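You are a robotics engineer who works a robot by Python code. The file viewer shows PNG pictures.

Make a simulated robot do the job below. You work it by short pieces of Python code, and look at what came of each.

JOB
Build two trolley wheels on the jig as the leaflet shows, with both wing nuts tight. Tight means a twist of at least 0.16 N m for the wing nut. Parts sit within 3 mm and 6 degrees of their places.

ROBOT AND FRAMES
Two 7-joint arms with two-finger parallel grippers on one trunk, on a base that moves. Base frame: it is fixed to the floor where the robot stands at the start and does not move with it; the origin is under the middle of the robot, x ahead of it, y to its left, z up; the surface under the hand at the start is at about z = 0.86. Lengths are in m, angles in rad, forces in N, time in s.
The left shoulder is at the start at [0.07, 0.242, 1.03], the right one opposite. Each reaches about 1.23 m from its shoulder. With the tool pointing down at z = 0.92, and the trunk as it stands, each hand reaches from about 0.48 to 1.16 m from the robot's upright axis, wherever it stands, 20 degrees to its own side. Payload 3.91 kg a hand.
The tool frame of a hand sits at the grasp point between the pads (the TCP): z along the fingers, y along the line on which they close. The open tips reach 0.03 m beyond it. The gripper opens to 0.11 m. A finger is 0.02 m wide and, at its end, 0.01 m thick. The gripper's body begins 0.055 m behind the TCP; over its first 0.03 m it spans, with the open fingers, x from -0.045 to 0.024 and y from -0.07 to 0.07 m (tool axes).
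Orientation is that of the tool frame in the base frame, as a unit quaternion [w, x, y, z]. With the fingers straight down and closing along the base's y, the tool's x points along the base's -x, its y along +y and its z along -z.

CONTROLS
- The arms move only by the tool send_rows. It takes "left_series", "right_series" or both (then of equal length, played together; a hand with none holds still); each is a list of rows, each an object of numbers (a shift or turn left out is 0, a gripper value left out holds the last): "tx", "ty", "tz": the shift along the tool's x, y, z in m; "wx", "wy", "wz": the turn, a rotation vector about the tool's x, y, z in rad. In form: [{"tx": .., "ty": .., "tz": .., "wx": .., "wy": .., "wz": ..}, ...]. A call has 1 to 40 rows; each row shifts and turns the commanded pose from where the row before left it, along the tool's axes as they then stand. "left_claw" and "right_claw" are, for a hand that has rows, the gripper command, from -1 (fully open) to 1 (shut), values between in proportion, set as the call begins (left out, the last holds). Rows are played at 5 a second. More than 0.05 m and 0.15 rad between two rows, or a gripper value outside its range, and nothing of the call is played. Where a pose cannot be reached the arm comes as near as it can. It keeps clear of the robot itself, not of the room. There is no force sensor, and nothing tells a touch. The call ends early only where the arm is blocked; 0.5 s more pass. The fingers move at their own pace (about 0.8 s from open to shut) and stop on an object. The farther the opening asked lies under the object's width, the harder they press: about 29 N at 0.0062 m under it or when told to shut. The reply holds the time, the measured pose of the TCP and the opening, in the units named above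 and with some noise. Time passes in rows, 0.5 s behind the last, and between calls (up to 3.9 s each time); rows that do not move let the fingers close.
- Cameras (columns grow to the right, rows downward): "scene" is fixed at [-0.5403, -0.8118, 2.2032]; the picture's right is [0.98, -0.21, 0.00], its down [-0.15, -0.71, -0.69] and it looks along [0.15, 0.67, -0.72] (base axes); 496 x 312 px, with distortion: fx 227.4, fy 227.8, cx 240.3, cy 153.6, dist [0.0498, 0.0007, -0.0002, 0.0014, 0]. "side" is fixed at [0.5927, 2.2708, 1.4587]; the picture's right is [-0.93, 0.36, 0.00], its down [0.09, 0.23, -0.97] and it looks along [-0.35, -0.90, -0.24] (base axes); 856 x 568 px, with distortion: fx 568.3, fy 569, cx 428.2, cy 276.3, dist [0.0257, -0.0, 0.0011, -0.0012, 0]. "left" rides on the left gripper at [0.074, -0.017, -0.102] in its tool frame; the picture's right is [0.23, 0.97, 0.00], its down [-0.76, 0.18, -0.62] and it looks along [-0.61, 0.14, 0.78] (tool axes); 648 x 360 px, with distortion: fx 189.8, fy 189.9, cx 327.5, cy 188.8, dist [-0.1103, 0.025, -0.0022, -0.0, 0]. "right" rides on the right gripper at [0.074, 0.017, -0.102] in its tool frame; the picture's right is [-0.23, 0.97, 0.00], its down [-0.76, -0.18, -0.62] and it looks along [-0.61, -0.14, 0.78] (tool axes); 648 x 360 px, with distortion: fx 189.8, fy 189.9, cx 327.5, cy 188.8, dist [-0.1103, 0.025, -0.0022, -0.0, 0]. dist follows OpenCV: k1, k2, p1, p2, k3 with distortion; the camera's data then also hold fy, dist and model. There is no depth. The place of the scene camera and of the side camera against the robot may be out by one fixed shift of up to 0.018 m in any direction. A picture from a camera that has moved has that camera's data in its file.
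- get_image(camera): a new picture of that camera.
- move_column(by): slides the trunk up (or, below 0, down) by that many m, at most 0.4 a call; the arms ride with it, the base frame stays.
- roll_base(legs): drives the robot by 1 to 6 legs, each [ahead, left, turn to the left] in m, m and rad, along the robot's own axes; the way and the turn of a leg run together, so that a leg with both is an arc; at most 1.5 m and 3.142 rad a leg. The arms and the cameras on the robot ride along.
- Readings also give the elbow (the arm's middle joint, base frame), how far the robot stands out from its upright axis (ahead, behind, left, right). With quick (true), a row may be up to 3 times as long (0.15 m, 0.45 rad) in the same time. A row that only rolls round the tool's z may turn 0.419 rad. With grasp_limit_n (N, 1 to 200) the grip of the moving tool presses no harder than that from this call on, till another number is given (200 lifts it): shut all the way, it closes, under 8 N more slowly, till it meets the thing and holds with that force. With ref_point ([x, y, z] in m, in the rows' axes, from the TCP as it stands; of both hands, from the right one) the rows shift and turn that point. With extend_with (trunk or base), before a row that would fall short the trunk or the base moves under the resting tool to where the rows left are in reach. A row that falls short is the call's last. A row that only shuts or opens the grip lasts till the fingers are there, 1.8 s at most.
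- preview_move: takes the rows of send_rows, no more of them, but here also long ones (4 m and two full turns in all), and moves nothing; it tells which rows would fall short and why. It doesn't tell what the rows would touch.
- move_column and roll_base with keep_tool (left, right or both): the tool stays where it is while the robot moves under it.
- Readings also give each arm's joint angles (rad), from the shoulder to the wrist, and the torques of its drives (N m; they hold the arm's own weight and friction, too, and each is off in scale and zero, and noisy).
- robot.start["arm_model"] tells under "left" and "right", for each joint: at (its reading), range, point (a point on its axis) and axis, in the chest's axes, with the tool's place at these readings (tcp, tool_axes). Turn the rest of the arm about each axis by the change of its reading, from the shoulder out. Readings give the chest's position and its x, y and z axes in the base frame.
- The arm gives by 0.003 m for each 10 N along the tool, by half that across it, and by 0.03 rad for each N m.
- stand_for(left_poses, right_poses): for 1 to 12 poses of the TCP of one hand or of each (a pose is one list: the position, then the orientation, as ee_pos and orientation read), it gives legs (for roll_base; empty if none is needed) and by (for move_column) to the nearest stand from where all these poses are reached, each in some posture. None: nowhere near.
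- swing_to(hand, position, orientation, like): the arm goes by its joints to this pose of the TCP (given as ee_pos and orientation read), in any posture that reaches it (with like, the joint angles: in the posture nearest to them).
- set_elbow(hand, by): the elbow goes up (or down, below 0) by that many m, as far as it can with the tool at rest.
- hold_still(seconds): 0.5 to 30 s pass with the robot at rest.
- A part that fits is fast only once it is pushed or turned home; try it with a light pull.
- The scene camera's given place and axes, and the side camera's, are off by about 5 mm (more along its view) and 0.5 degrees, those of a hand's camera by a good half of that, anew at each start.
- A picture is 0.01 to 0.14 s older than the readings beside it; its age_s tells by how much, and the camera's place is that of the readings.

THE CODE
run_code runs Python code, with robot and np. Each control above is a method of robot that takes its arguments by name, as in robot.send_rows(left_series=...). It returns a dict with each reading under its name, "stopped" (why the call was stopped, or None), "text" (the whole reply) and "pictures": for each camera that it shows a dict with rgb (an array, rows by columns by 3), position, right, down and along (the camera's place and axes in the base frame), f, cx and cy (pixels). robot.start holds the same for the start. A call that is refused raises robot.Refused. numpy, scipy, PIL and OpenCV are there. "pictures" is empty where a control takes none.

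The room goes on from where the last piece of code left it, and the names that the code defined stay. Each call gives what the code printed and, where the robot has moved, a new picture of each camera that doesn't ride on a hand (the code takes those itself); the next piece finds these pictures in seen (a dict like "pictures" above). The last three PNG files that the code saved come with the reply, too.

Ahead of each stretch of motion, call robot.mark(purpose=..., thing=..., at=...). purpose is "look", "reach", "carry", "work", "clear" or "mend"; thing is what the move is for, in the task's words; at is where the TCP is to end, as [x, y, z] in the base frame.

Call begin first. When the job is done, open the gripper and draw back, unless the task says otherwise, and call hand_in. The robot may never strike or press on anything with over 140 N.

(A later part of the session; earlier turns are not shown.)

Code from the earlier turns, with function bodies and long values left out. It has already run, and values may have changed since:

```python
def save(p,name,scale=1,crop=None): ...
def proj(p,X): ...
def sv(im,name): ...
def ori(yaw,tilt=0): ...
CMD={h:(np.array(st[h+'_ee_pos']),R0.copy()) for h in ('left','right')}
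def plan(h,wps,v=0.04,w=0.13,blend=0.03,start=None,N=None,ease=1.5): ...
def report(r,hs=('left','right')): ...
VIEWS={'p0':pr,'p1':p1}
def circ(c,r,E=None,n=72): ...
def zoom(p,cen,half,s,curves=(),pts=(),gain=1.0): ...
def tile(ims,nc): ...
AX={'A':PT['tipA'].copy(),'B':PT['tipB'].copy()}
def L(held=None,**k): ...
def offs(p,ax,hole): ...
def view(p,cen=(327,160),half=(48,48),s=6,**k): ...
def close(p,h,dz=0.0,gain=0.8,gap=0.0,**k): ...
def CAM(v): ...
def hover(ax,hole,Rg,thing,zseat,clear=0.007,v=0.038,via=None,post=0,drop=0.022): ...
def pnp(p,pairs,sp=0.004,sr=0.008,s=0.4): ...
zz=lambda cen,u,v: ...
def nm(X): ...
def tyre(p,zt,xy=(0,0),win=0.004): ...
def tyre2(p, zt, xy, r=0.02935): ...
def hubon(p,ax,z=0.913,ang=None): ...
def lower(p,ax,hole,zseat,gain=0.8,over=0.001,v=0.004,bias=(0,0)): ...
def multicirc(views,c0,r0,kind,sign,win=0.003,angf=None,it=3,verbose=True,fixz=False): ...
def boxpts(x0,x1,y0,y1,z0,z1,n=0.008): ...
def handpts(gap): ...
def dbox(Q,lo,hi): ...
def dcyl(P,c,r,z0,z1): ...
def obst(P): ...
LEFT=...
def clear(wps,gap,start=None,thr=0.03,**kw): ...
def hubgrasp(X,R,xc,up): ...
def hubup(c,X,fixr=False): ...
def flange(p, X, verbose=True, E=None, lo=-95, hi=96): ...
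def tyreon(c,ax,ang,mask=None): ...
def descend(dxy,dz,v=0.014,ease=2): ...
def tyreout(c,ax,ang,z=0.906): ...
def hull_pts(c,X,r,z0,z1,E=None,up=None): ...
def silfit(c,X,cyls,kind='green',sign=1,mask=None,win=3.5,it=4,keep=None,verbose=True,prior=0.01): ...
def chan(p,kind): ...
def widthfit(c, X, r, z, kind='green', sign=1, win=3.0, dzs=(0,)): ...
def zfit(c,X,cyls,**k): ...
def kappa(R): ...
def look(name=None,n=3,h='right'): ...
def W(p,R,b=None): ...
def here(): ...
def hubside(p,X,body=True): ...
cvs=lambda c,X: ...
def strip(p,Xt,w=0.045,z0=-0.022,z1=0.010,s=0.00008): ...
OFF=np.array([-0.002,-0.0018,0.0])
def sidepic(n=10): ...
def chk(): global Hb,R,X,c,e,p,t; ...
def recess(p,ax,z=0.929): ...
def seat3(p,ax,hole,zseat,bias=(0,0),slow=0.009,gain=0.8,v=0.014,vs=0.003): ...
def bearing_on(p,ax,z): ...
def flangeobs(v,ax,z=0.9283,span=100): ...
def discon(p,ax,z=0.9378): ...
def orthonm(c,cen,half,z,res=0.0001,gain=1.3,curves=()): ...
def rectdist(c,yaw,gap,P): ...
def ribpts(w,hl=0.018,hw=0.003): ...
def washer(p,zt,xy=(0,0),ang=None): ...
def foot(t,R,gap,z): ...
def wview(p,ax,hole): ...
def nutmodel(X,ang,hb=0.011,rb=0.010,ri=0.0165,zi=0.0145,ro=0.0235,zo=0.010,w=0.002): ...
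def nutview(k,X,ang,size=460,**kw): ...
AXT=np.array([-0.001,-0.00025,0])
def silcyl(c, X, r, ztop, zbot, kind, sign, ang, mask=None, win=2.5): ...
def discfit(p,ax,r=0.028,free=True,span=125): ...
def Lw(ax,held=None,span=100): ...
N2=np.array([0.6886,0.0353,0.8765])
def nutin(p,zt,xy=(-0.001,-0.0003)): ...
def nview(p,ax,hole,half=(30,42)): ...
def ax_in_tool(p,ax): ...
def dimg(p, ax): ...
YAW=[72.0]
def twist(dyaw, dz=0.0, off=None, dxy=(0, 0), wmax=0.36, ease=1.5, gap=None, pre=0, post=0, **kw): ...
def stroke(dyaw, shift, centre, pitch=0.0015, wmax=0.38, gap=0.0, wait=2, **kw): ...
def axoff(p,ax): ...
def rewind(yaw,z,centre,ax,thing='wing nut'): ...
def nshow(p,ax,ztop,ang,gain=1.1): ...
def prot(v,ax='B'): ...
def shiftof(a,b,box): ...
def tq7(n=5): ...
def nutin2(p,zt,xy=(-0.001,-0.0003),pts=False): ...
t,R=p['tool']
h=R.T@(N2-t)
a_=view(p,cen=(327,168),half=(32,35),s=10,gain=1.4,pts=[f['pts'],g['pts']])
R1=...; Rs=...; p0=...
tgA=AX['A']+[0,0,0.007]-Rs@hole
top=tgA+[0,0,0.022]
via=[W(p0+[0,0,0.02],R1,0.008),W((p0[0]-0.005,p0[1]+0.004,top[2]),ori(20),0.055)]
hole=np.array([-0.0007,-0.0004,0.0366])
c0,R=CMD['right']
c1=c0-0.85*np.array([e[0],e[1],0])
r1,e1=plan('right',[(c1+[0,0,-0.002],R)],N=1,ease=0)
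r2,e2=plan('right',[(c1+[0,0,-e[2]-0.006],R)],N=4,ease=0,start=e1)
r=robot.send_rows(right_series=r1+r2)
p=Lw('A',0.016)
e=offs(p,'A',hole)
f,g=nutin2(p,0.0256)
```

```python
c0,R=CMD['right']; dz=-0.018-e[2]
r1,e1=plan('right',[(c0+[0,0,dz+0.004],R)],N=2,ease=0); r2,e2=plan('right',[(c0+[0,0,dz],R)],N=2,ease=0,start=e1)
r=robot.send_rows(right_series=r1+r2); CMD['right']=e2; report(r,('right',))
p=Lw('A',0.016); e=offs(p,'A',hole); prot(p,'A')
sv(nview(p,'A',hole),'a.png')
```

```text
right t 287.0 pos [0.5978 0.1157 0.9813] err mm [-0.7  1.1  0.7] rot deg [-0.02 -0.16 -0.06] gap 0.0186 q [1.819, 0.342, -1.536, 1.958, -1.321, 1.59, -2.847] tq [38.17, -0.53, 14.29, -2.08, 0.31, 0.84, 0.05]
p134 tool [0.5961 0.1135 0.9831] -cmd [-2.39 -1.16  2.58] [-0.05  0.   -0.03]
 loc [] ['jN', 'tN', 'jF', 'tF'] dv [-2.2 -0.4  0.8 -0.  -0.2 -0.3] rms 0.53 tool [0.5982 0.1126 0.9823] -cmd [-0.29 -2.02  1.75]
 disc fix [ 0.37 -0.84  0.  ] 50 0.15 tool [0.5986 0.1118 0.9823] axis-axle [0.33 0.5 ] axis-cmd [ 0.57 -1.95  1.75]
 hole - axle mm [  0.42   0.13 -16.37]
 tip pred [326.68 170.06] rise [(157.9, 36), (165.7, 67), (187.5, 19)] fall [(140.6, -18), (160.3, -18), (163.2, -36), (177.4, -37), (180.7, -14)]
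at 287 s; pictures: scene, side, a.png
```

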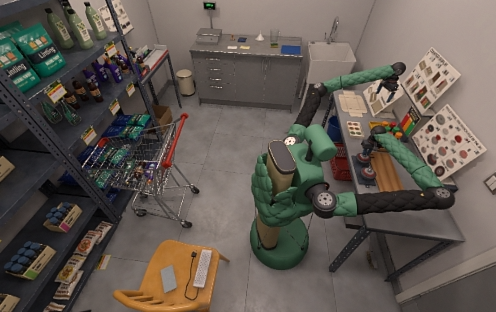

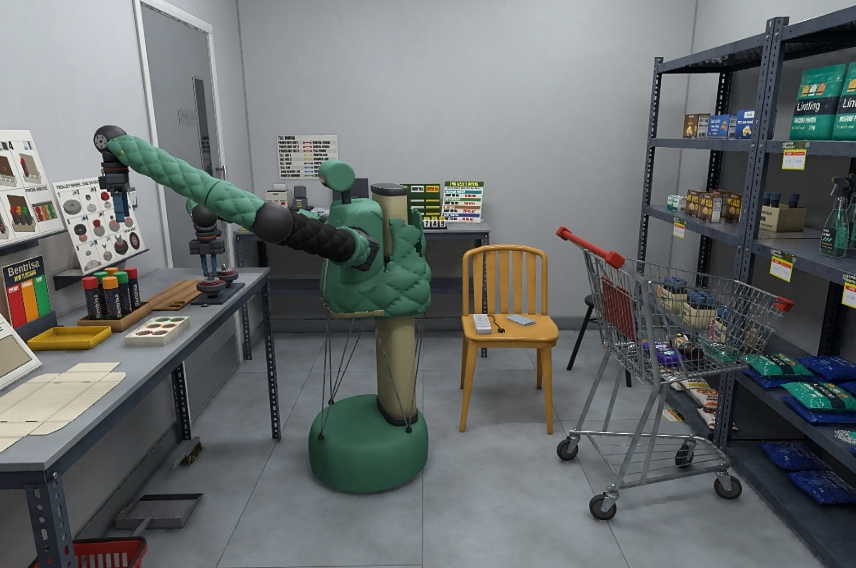

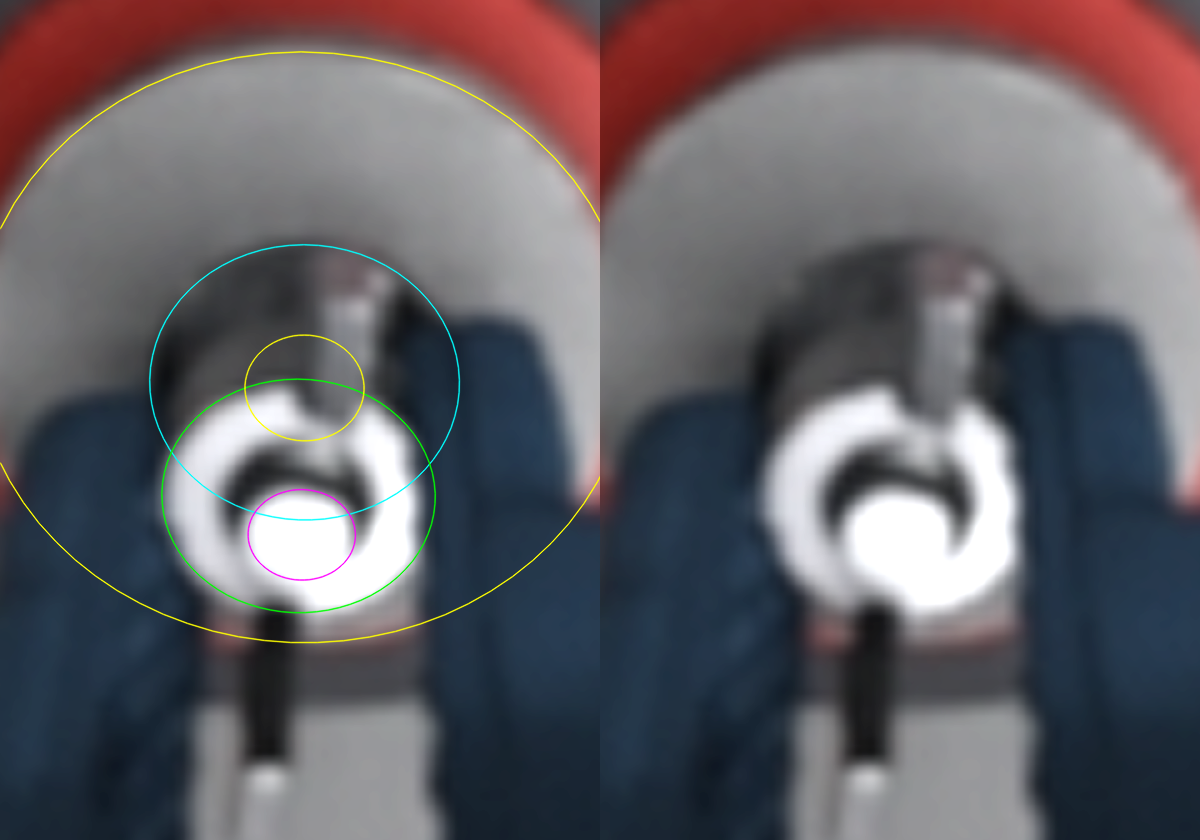

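```python
robot.mark(purpose='work',thing='wing nut',at=[0.5988,0.1122,0.9808])
CA=AX['A'][:2]-np.array([0.0003,-0.0021]); print(CMD['right'][0],CA,YAW)
r=twist(-358,0.0,hole-AXT,wmax=0.38)
p=Lw('A',0.016); prot(p,'A'); print([l for l in r['text'].split('\n') if 'allow' in l or 'right_elbow' in l])
print('tip',shiftof(VIEWS['p134'],p,(322,162,331,171)),'far wing',shiftof(VIEWS['p134'],p,(318,189,328,201)))
sv(nshow(p,'A',0.9552,YAW[0]-22.5),'a.png')
```

```text
[0.59851345 0.11464438 0.98056018] [0.59845 0.1143 ] [76.0]
right t 291.0 pos [0.5983 0.1137 0.9796] err mm [-0.2 -0.9 -1. ] rot deg [ 0.18  0.14 -0.18] gap 0.0186 q [2.567, 0.045, -2.339, 1.958, -0.578, 0.867, 2.883] tq [31.3, 7.54, 6.12, -9.03, -0.03, 0.76, 0.13]
p135 tool [0.5968 0.1134 0.9806] -cmd [-1.76 -1.24  0.02] [ 0.11  0.28 -0.44]
 loc [] ['jN', 'tN', 'tL', 'jF', 'tF'] dv [-1.9 -0.3 -0.   0.2 -0.2 -0.1] rms 0.59 tool [0.5984 0.1123 0.9804] -cmd [-0.11 -2.36 -0.19]
 disc fix [ 0.28 -0.62  0.  ] 49 0.1 tool [0.5987 0.1117 0.9804] axis-axle [0.4  0.38] axis-cmd [ 0.64 -2.05 -0.2 ]
 tip pred [326.68 171.58] rise [(158.0, 21), (166.9, 69), (188.8, 20)] fall [(141.4, -15), (160.9, -18), (164.3, -21), (178.0, -47), (181.8, -13)]
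['right_elbow: [0.3849, -0.2411, 1.4703]', "right joints allow a turn about the tool's z of: [0.524, -6.283]"]
tip (np.float64(0.0), np.float64(1.2), np.float32(0.015)) far wing (np.float64(0.1), np.float64(0.5), np.float32(0.038))
at 291 s; pictures: scene, side, a.png
```

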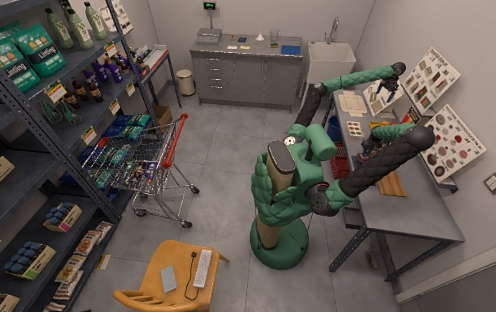

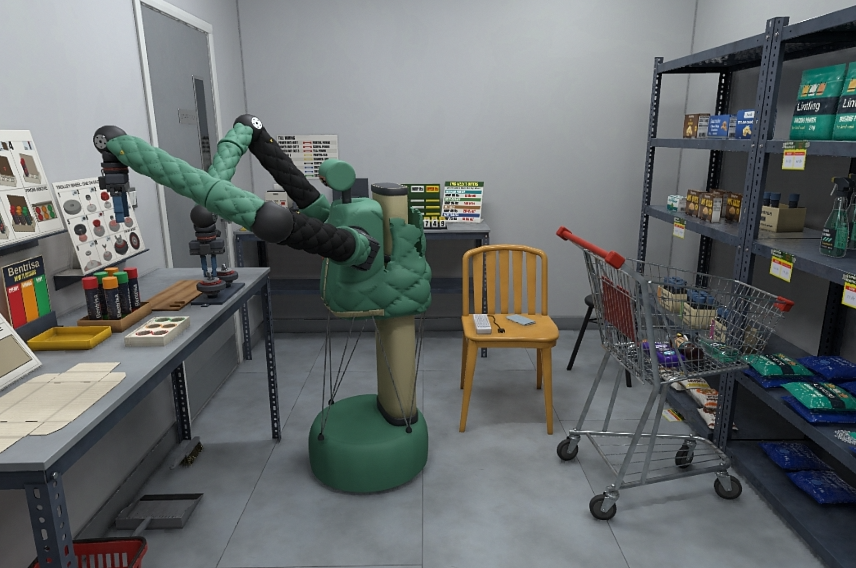

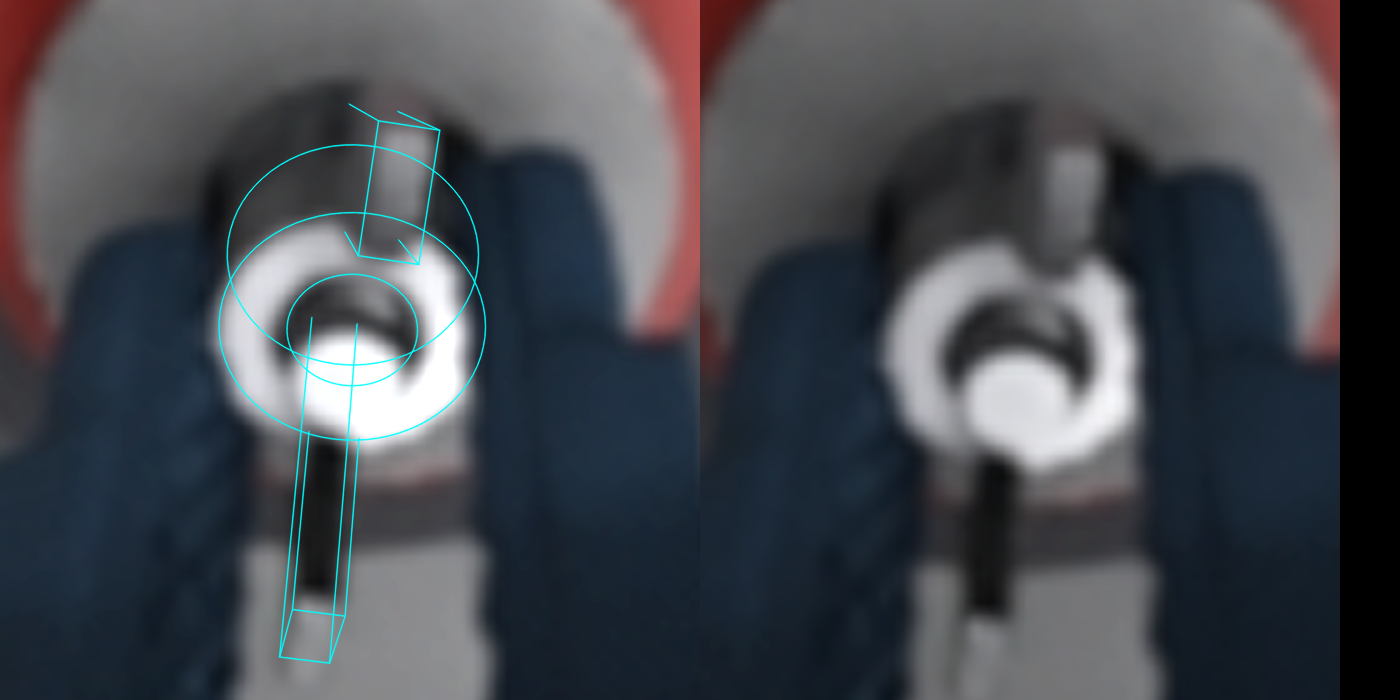

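```python
CA=AX['A'][:2]-np.array([0.0005,-0.0021])
def cycle(z,ztop,ang,dyaw=-360):
    global p,r
    r=rewind(77,z,CA+[0.0005,0.0007],'A')
    p=Lw('A'); prot(p,'A'); a_=nshow(p,'A',ztop,ang); sv(a_,'a.png'); o=axoff(p,'A')
    if np.abs(o).max()>0.0025 or r['stopped']: print('off',o); return
    robot.mark(purpose='work',thing='wing nut',at=[0.5988,0.1122,round(z-0.0029,4)])
    r=stroke(dyaw,-0.7*o,CA,pitch=0.0019)
    p=Lw('A',0.016); prot(p,'A'); sv(nshow(p,'A',ztop+0.0015*dyaw/360,YAW[0]-22.5),'b.png')
cycle(0.9812,0.9552,55.5)
```

```text
right t 295.4 pos [0.5978 0.1147 0.9791] err mm [-1.  -0.3 -2.1] rot deg [-0.21  0.27 -0.07] gap 0.0577 q [1.808, 0.342, -1.531, 1.957, -1.323, 1.599, -2.861] tq [43.33, -0.99, 18.16, -3.42, 0.05, -0.01, 0.18]
p136 tool [0.5972 0.1138 0.979 ] -cmd [-1.52 -1.23 -2.23] [-0.21  0.31 -0.23]
 loc ['tipA'] ['jN', 'tN', 'jF', 'tF'] dv [-1.4 -1.2 -0.6  0.2  0.1  0.4] rms 0.9 tool [0.598  0.112  0.9787] -cmd [-0.81 -3.01 -2.53]
 disc fix [ 0.47 -0.67  0.  ] 47 0.11 tool [0.5984 0.1113 0.9787] axis-axle [0.15 0.05] axis-cmd [ 0.13 -2.76 -2.54]
 tip pred [326.58 173.44] rise [(160.0, 24), (168.5, 70), (189.5, 12)] fall [(142.4, -11), (162.4, -15), (166.3, -35), (179.0, -46), (183.4, -11)]
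right t 300.7 pos [0.5969 0.1124 0.9773] err mm [-1.4 -1.9 -2. ] rot deg [-0.25 -0.05 -0.65] gap 0.0186 q [2.562, 0.052, -2.328, 1.962, -0.602, 0.874, 2.927] tq [32.57, 6.64, 9.95, -9.99, 0.8, 0.04, 0.09]
p137 tool [0.5958 0.1121 0.9784] -cmd [-2.4  -2.23 -0.93] [-0.31 -0.07 -0.6 ]
 loc [] ['jN', 'tN', 'jF', 'tF'] dv [-1.9 -0.2  0.5  0.  -0.1 -0.1] rms 0.69 tool [0.5976 0.1113 0.9778] -cmd [-0.6  -3.   -1.46]
 disc fix [ 0.31 -1.25  0.  ] 44 0.1 tool [0.598  0.1101 0.9778] axis-axle [-0.32 -1.22] axis-cmd [ 0.19 -3.34 -1.47]
 tip pred [326.93 175.57] rise [(159.9, 17), (170.8, 68)] fall [(144.7, -15), (163.6, -11), (168.5, -26), (180.7, -59), (185.0, -12)]
at 301 s; pictures: scene, side, a.png, b.png
```

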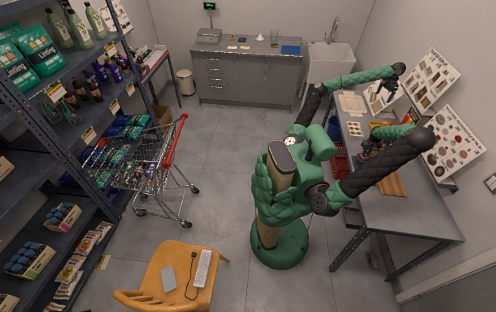

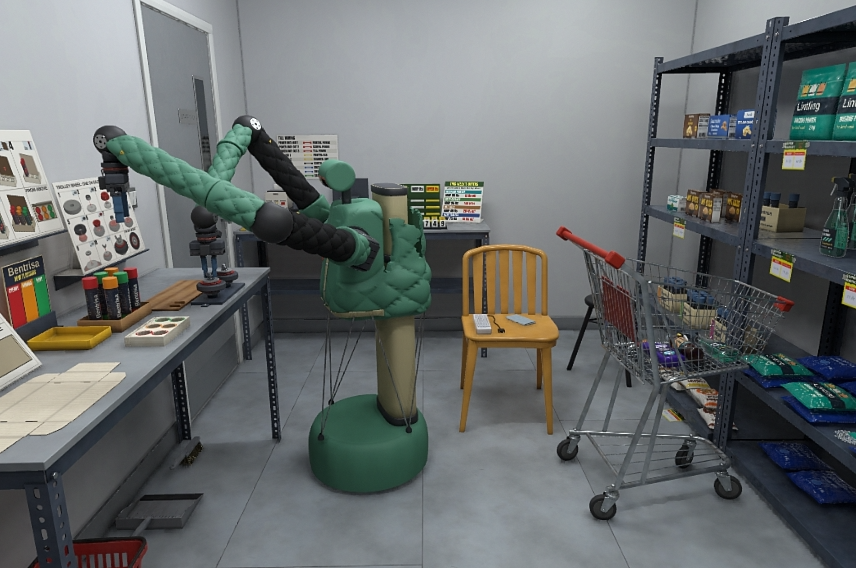

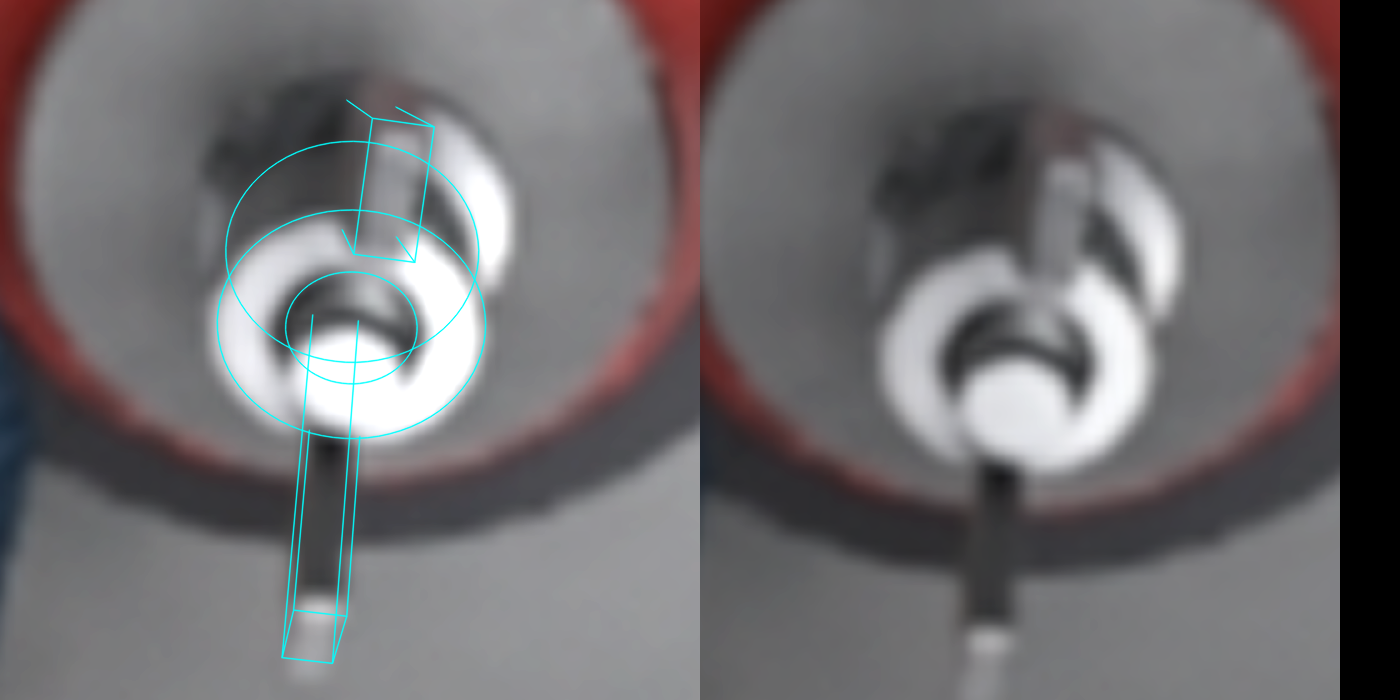

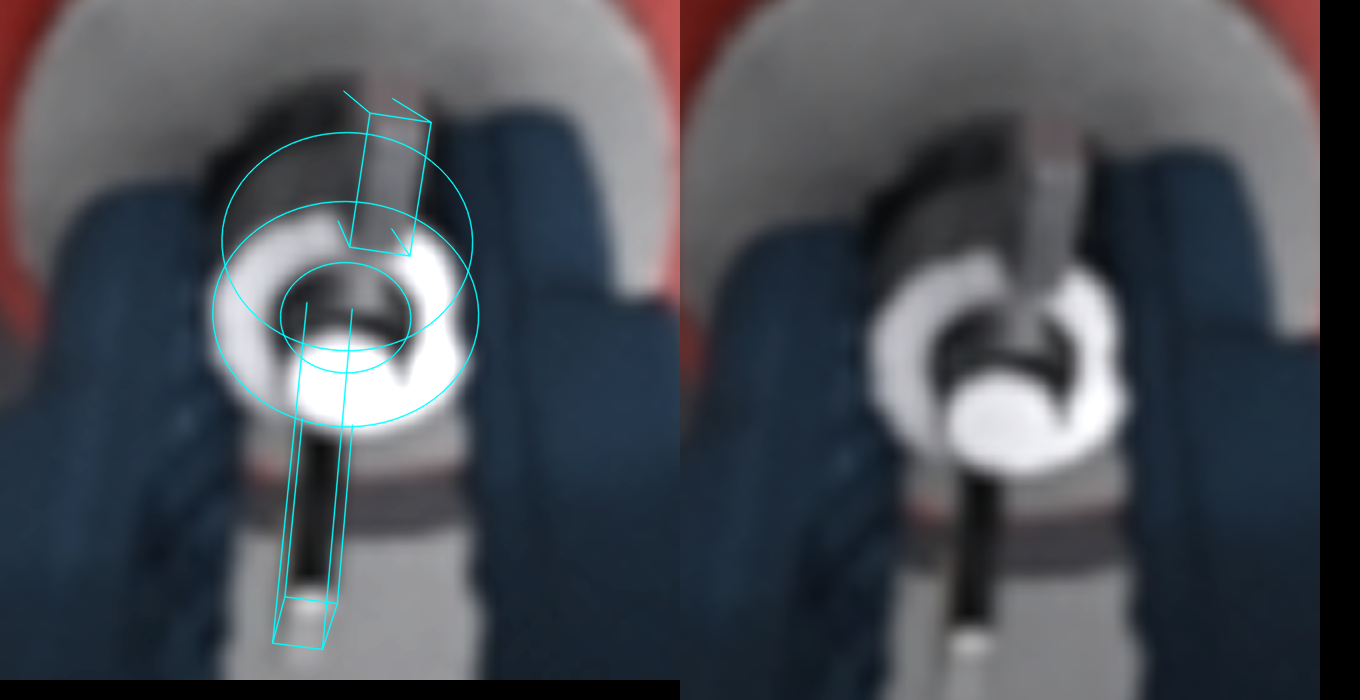

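```python
cycle(0.9805,0.9537,55.0)
```

```text
right t 305.3 pos [0.5969 0.1135 0.9782] err mm [-1.9 -1.5 -2.3] rot deg [ 0.04  0.32 -0.07] gap 0.0577 q [1.799, 0.344, -1.522, 1.958, -1.328, 1.602, -2.861] tq [43.35, -1.54, 17.78, -3.2, 0.03, -0.05, 0.14]
p138 tool [0.5972 0.1137 0.9791] -cmd [-1.57 -1.31 -1.43] [-0.12  0.33 -0.13]
 loc ['tipA'] ['jN', 'tN', 'jF', 'tF'] dv [-1.7 -1.3 -1.7  0.3 -0.   0.5] rms 2.3 tool [0.5978 0.111  0.9796] -cmd [-0.98 -3.98 -0.92]
 disc fix [ 0.7  -0.11  0.  ] 47 0.1 tool [0.5985 0.1109 0.9796] axis-axle [ 0.21 -0.36] axis-cmd [ 0.19 -3.17 -0.93]
 tip pred [326.89 173.12] rise [(158.8, 18), (168.4, 72), (189.3, 19)] fall [(142.5, -10), (161.1, -14), (166.3, -29), (178.4, -56), (182.9, -16)]
right t 310.7 pos [0.5981 0.1137 0.9775] err mm [-0.2 -0.6 -1.1] rot deg [ 0.16 -0.02 -0.07] gap 0.0187 q [2.543, 0.07, -2.313, 1.963, -0.63, 0.88, 2.939] tq [32.39, 8.06, 7.44, -10.24, -0.06, 0.8, -0.07]
p139 tool [0.5965 0.113  0.9773] -cmd [-1.75 -1.33 -1.28] [ 0.1   0.   -0.16]
 loc [] ['jN', 'tN', 'jF', 'tF'] dv [-1.7  0.1  0.  -0.  -0.1 -0.2] rms 0.55 tool [0.5981 0.1123 0.9774] -cmd [-0.15 -2.02 -1.21]
 disc fix [ 0.3  -1.43  0.  ] 46 0.12 tool [0.5984 0.1108 0.9774] axis-axle [ 0.12 -0.44] axis-cmd [ 0.62 -2.53 -1.21]
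 tip pred [326.9 174.8] rise [(159.4, 14), (170.1, 66), (189.5, 8)] fall [(143.6, -13), (167.6, -28), (179.6, -60), (184.1, -17)]
at 311 s; pictures: scene, side, a.png, b.png
```

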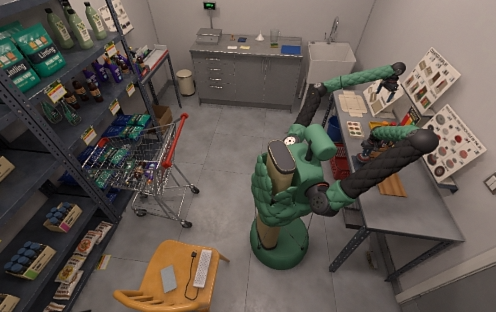

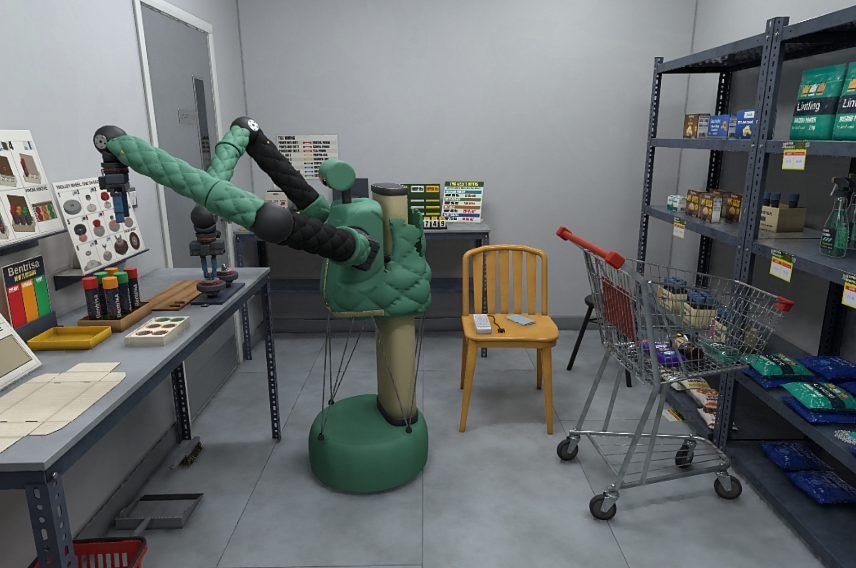

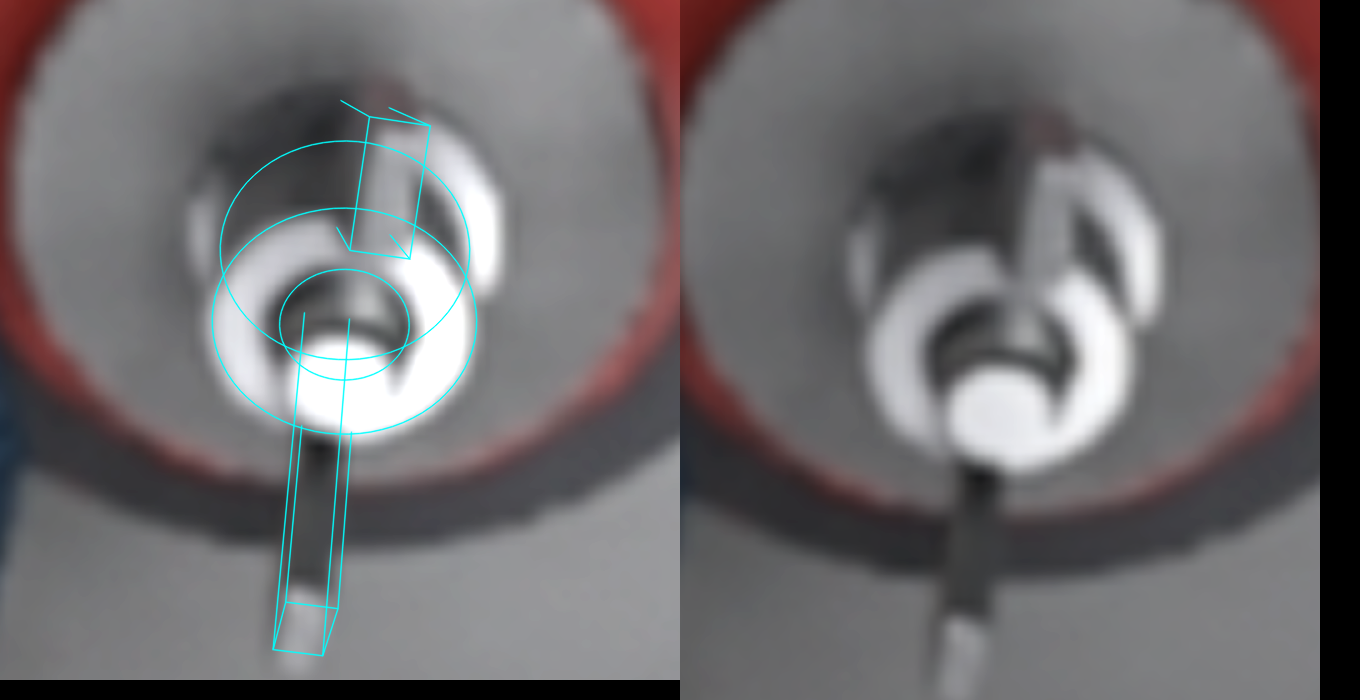

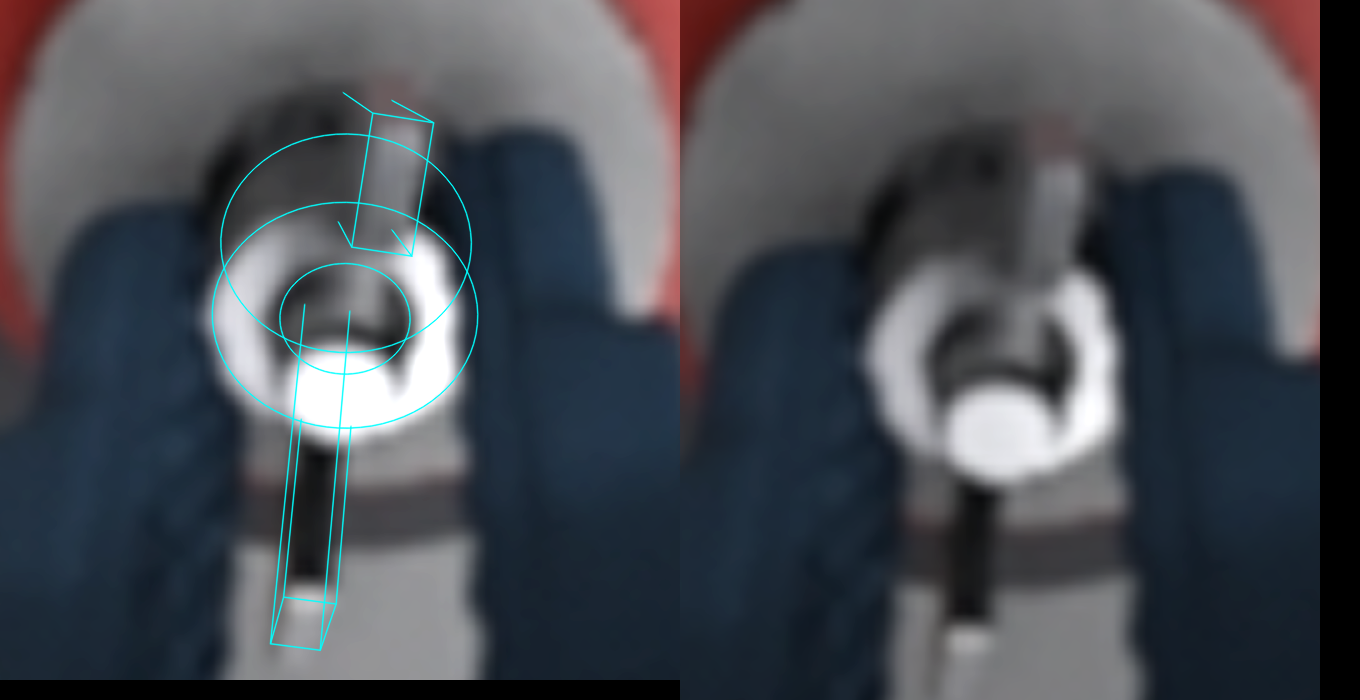

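```python
r=rewind(79,0.9790,CA+[0.0005,0.0007],'A')
p=Lw('A'); prot(p,'A'); sv(nshow(p,'A',0.9522,55),'a.png'); o=axoff(p,'A')
assert np.abs(o).max()<0.0025 and not r['stopped']
robot.mark(purpose='work',thing='wing nut',at=[0.5988,0.1122,0.9762])
r=stroke(-360,-0.7*o,CA,pitch=0.0019)
p=Lw('A',0.016); prot(p,'A'); sv(nshow(p,'A',0.9507,YAW[0]-22.5),'b.png')
print([l for l in r['text'].split('\n') if 'allow' in l])
```

```text
right t 315.3 pos [0.5978 0.1142 0.9778] err mm [-1.  -0.8 -1.2] rot deg [0.03 0.32 0.04] gap 0.0574 q [1.794, 0.344, -1.518, 1.96, -1.333, 1.604, -2.896] tq [42.94, -1.64, 18.7, -3.0, -0.07, 0.0, 0.25]
p140 tool [0.5978 0.113  0.9784] -cmd [-0.98 -2.04 -0.63] [-0.02  0.2  -0.01]
 loc ['tipA'] ['jN', 'tN', 'jF', 'tF'] dv [-0.2 -1.5 -0.3  0.2  0.3  0.6] rms 1.34 tool [0.5974 0.1116 0.9776] -cmd [-1.36 -3.37 -1.36]
 disc fix [ 0.6  -0.36  0.  ] 45 0.1 tool [0.598  0.1113 0.9776] axis-axle [-0.31 -0.  ] axis-cmd [-0.32 -2.8  -1.36]
 tip pred [326.03 174.42] rise [(149.5, 8), (158.9, 23), (165.4, 9), (169.6, 62), (189.5, 9)] fall [(143.8, -18), (161.2, -10), (167.4, -26), (179.0, -58), (184.1, -16)]
right t 320.5 pos [0.5963 0.1125 0.9742] err mm [-2.  -1.8 -2.9] rot deg [-0.02 -0.16  0.45] gap 0.0189 q [2.524, 0.082, -2.293, 1.963, -0.668, 0.897, 2.93] tq [34.07, 7.43, 8.84, -9.14, 0.45, 0.61, 0.45]
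p141 tool [0.5969 0.1138 0.9763] -cmd [-1.31 -0.49 -0.78] [-0.15 -0.2   0.35]
 loc [] ['jN', 'tN', 'tL', 'tF'] dv [-1.4 -1.6  0.3  0.3 -0.2 -0.1] rms 0.47 tool [0.5978 0.1122 0.9751] -cmd [-0.46 -2.11 -2.05]
 disc fix [ 0.52 -1.27  0.  ] 44 0.11 tool [0.5983 0.1109 0.9751] axis-axle [-0.01 -0.33] axis-cmd [ 0.5  -2.44 -2.05]
 tip pred [326.71 176.66] rise [(160.2, 11), (171.7, 64)] fall [(162.4, -12), (169.4, -15), (181.4, -61), (186.2, -12)]
["right joints allow a turn about the tool's z of: [0.524, -6.283]"]
at 320 s; pictures: scene, side, a.png, b.png
```

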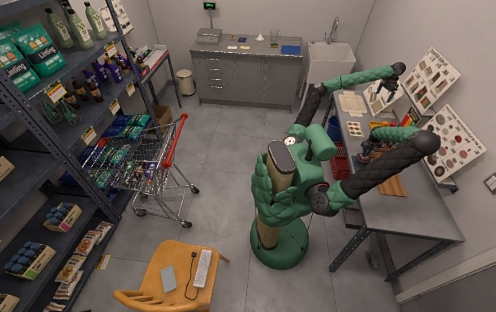

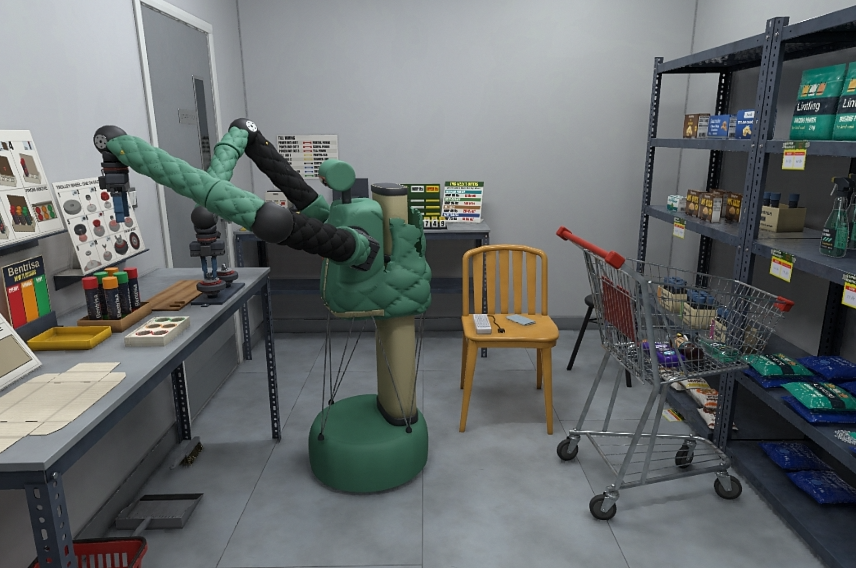

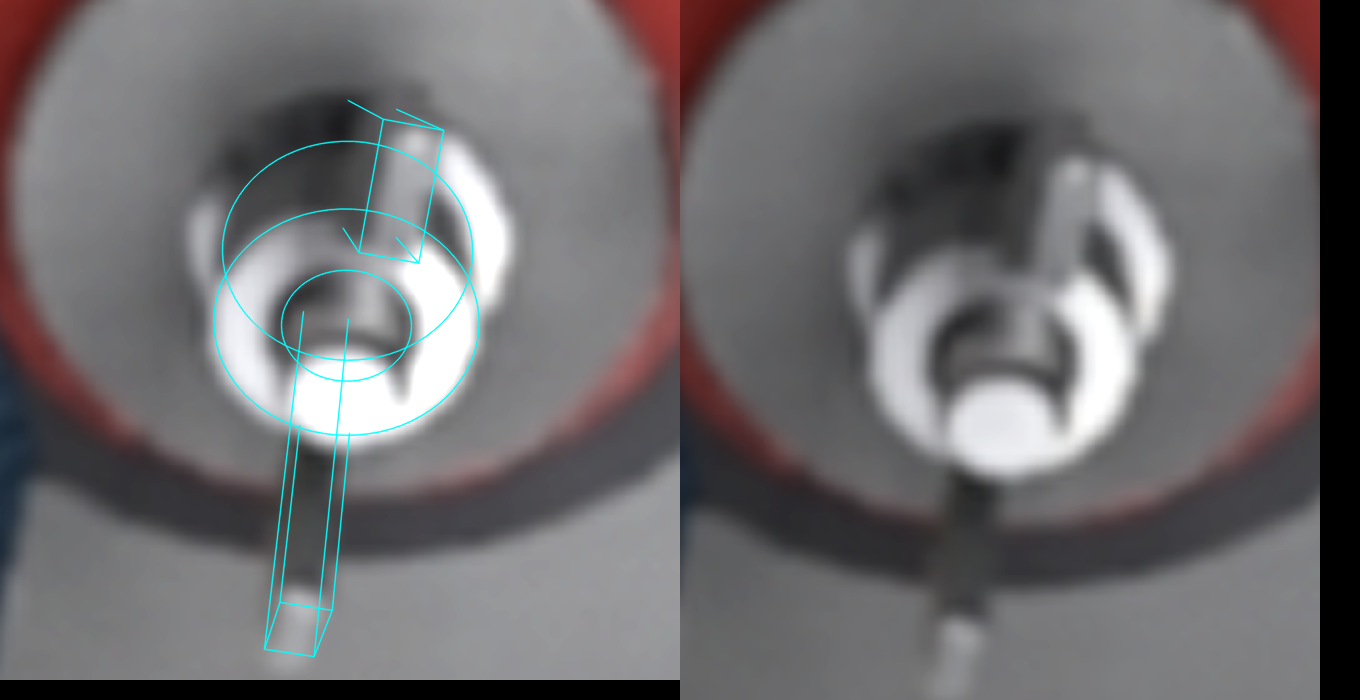

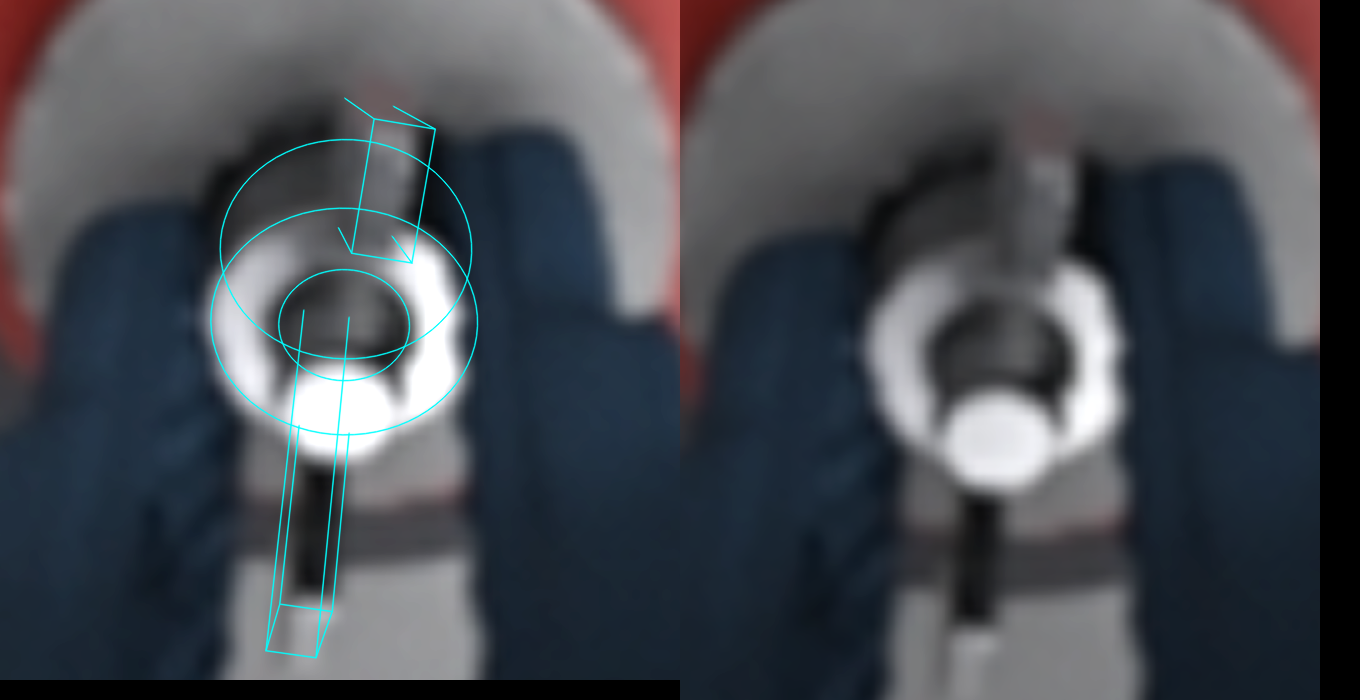

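```python
v=tq7(2)
pa_=p
r=twist(-3,0.0,None,wmax=0.07,ease=0)
v=tq7(2)
p=look('t3')
print('far wing shift',shiftof(pa_,p,(318,190,328,203)),'near wing',shiftof(pa_,p,(327,145,337,160)),'tip',shiftof(pa_,p,(321,168,332,183)))
sv(tile([zoom(x,(326,170),(28,36),9,gain=1.2) for x in(pa_,p)],2),'a.png')
```

```text
[[0.43  0.49 ]
 [0.127 0.127]
 [2.934 2.934]
 [0.019 0.019]]
mean [0.46  0.127 2.934 0.019]
right t 321.9 pos [0.5963 0.1125 0.9741] err mm [-2.  -1.8 -3. ] rot deg [-0.02 -0.16  0.35] gap 0.0189 q [2.532, 0.075, -2.302, 1.965, -0.653, 0.887, 2.969] tq [32.6, 8.29, 8.32, -9.93, 0.46, 0.68, 0.29]
[[0.52  0.42 ]
 [0.353 0.353]
 [2.971 2.971]
 [0.019 0.019]]
mean [0.47  0.353 2.971 0.019]
t3 tool [0.5982 0.1127 0.975 ] -cmd [-0.03 -1.6  -2.05] [-0.09 -0.26  0.29]
far wing shift (np.float64(0.1), np.float64(0.0), np.float32(0.006)) near wing (np.float64(-0.1), np.float64(0.1), np.float32(0.021)) tip (np.float64(0.0), np.float64(0.0), np.float32(0.003))
at 323 s; pictures: scene, side, a.png
```

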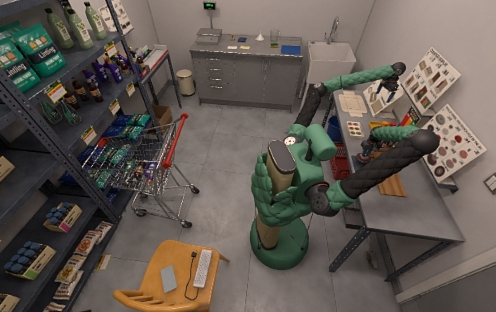

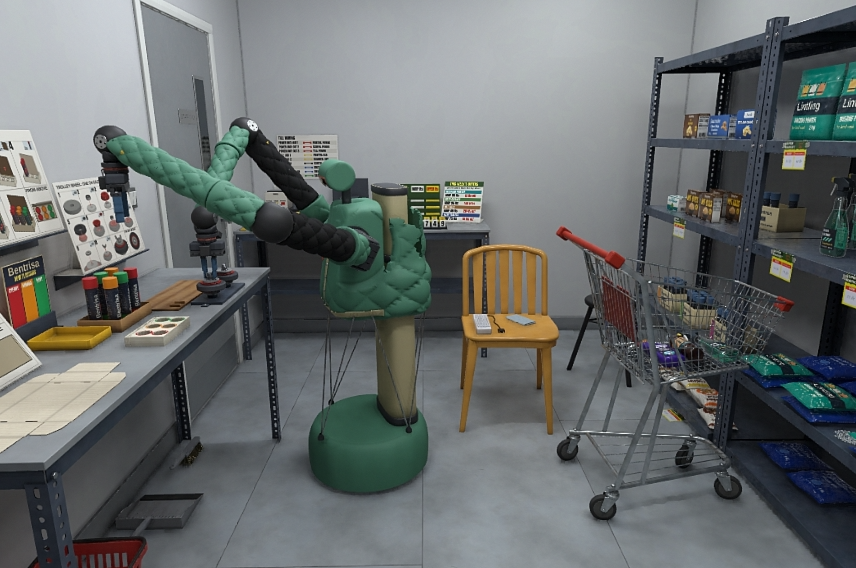

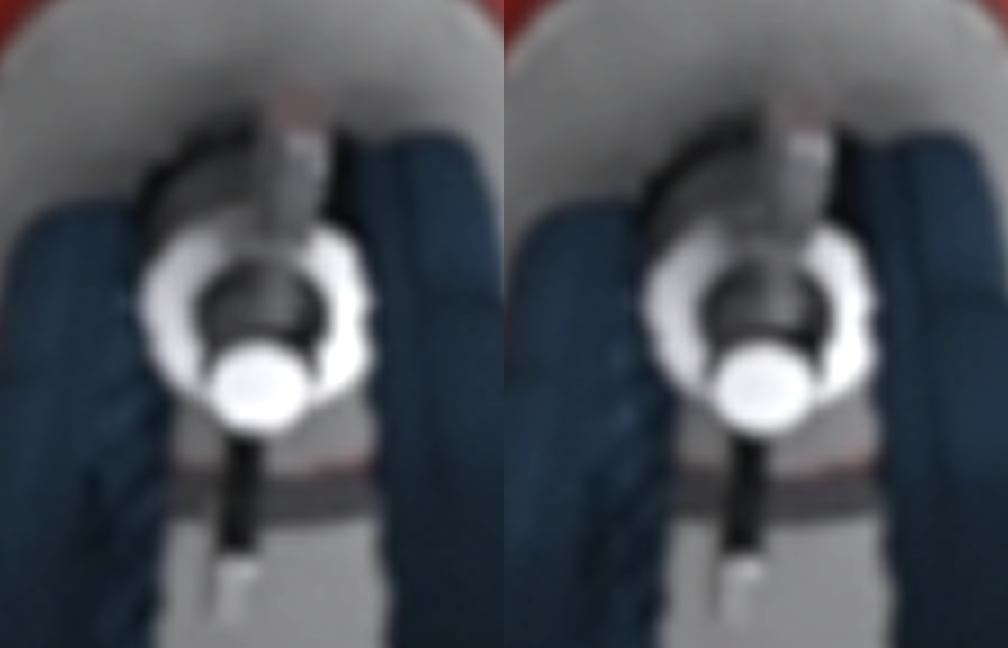

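```python
pa_=p
r=twist(-5,0.0,None,wmax=0.05,ease=0)
v=tq7(2)
p=look('t4')
print('far wing shift',shiftof(pa_,p,(318,190,328,203)),'near wing',shiftof(pa_,p,(327,145,337,160)),'tip',shiftof(pa_,p,(321,168,332,183)))
sv(tile([zoom(x,(326,170),(28,36),9,gain=1.2) for x in(pa_,p)],2),'a.png')
```

```text
right t 323.5 pos [0.5962 0.112  0.9742] err mm [-2.1 -2.3 -2.9] rot deg [ 0.04 -0.25  0.29] gap 0.0189 q [2.559, 0.054, -2.328, 1.967, -0.609, 0.864, 3.023] tq [30.15, 9.86, 10.08, -9.4, 0.81, 0.41, 0.49]
[[0.59  0.42 ]
 [0.195 0.195]
 [3.023 3.023]
 [0.019 0.019]]
mean [0.505 0.195 3.023 0.019]
t4 tool [0.5968 0.1129 0.9755] -cmd [-1.46 -1.34 -1.62] [ 0.15 -0.16  0.23]
far wing shift (np.float64(1.1), np.float64(-0.1), np.float32(0.041)) near wing (np.float64(-1.3), np.float64(-0.1), np.float32(0.224)) tip (np.float64(0.3), np.float64(0.6), np.float32(0.035))
at 324 s; pictures: scene, side, a.png
```

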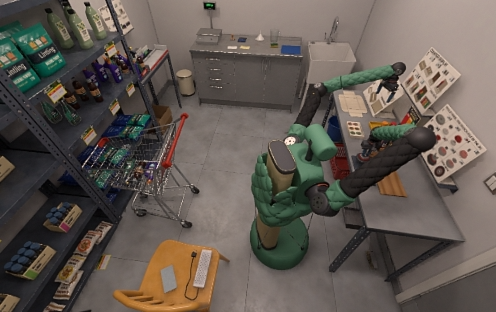

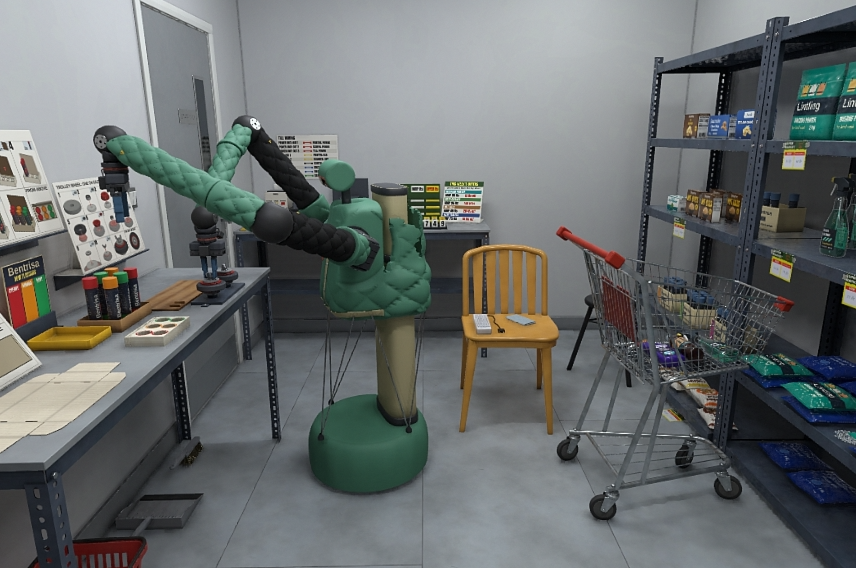

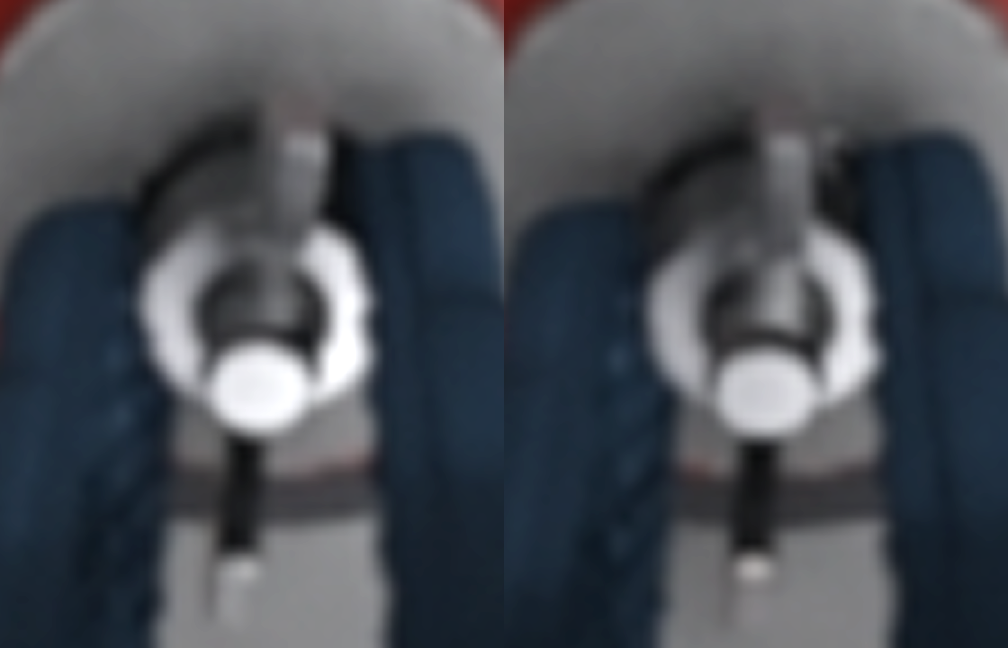

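```python
c0,R1=CMD['right']; Re=ori(YAW[0]+35); endp=np.array([0.51,-0.05,1.13])
wp=[(np.array([c0[0],c0[1],1.07]),R1,0.04),(endp,Re)]
LEFT['nutA']=(np.array([*AX['A'][:2],0.967]),0.024,0.94,0.967); clear(wp,0.11,thr=0.04)
rows,end=plan('right',wp,v=0.035,ease=2)
rows=[{'tx':0.0}]*2+rows; print(robot.preview_move(right_series=rows)['text'])
robot.mark(purpose='clear',thing='wing nut',at=endp.tolist())
r=robot.send_rows(right_series=rows,right_claw=-1); CMD['right']=end; report(r,('right',))
p=L(); save(p,'a.png',2); c=p['cam']
ims=[]
for ax,ang in(('B',75),('A',53.5)):
    X=AX[ax]; cv=[circ([*X[:2],0.925],0.044),circ([*X[:2],0.9285],0.035),circ([*X[:2],0.937],0.028),circ([*X[:2],0.9397],0.013)]
    ims.append(zoom(c,proj(c,X-[0,0,0.025]),(50,45),7,gain=1.3))
sv(tile(ims,2),'b.png')
s=sidepic(); s8=dict(s); s8['rgb']=s['rgb'].round().astype(np.uint8)
sv(zoom(s8,proj(s,(AX['A']+AX['B'])/2-[0,0,0.035]),(50,28),12,gain=1.3),'c.png')
```

```text
{'tyreA': (18.8, 'fingers', 0.0), 'nutA': (29.4, 'fingers', 0.0)}
every row is in reach
right t 328.8 pos [ 0.5076 -0.0534  1.129 ] err mm [-2.4 -3.4 -1. ] rot deg [-0.37  0.28 -0.15] gap 0.1096 q [2.648, 0.565, -2.096, 2.175, -0.749, 1.286, 2.529] tq [26.17, -8.41, 11.13, -11.99, -0.05, -0.13, 0.1]
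p142 tool [ 0.5054 -0.0536  1.1297] -cmd [-4.58 -3.62 -0.27] [-0.37  0.14 -0.17]
 loc ['tipA', 'tipB'] ['jN', 'jF', 'tF', 'jR', 'tR'] dv [-1.8 -1.6 -1.   0.1 -0.1 -0.2] rms 1.14 tool [ 0.5074 -0.0554  1.1295] -cmd [-2.63 -5.38 -0.51]
at 329 s; pictures: scene, side, a.png, b.png, c.png
```

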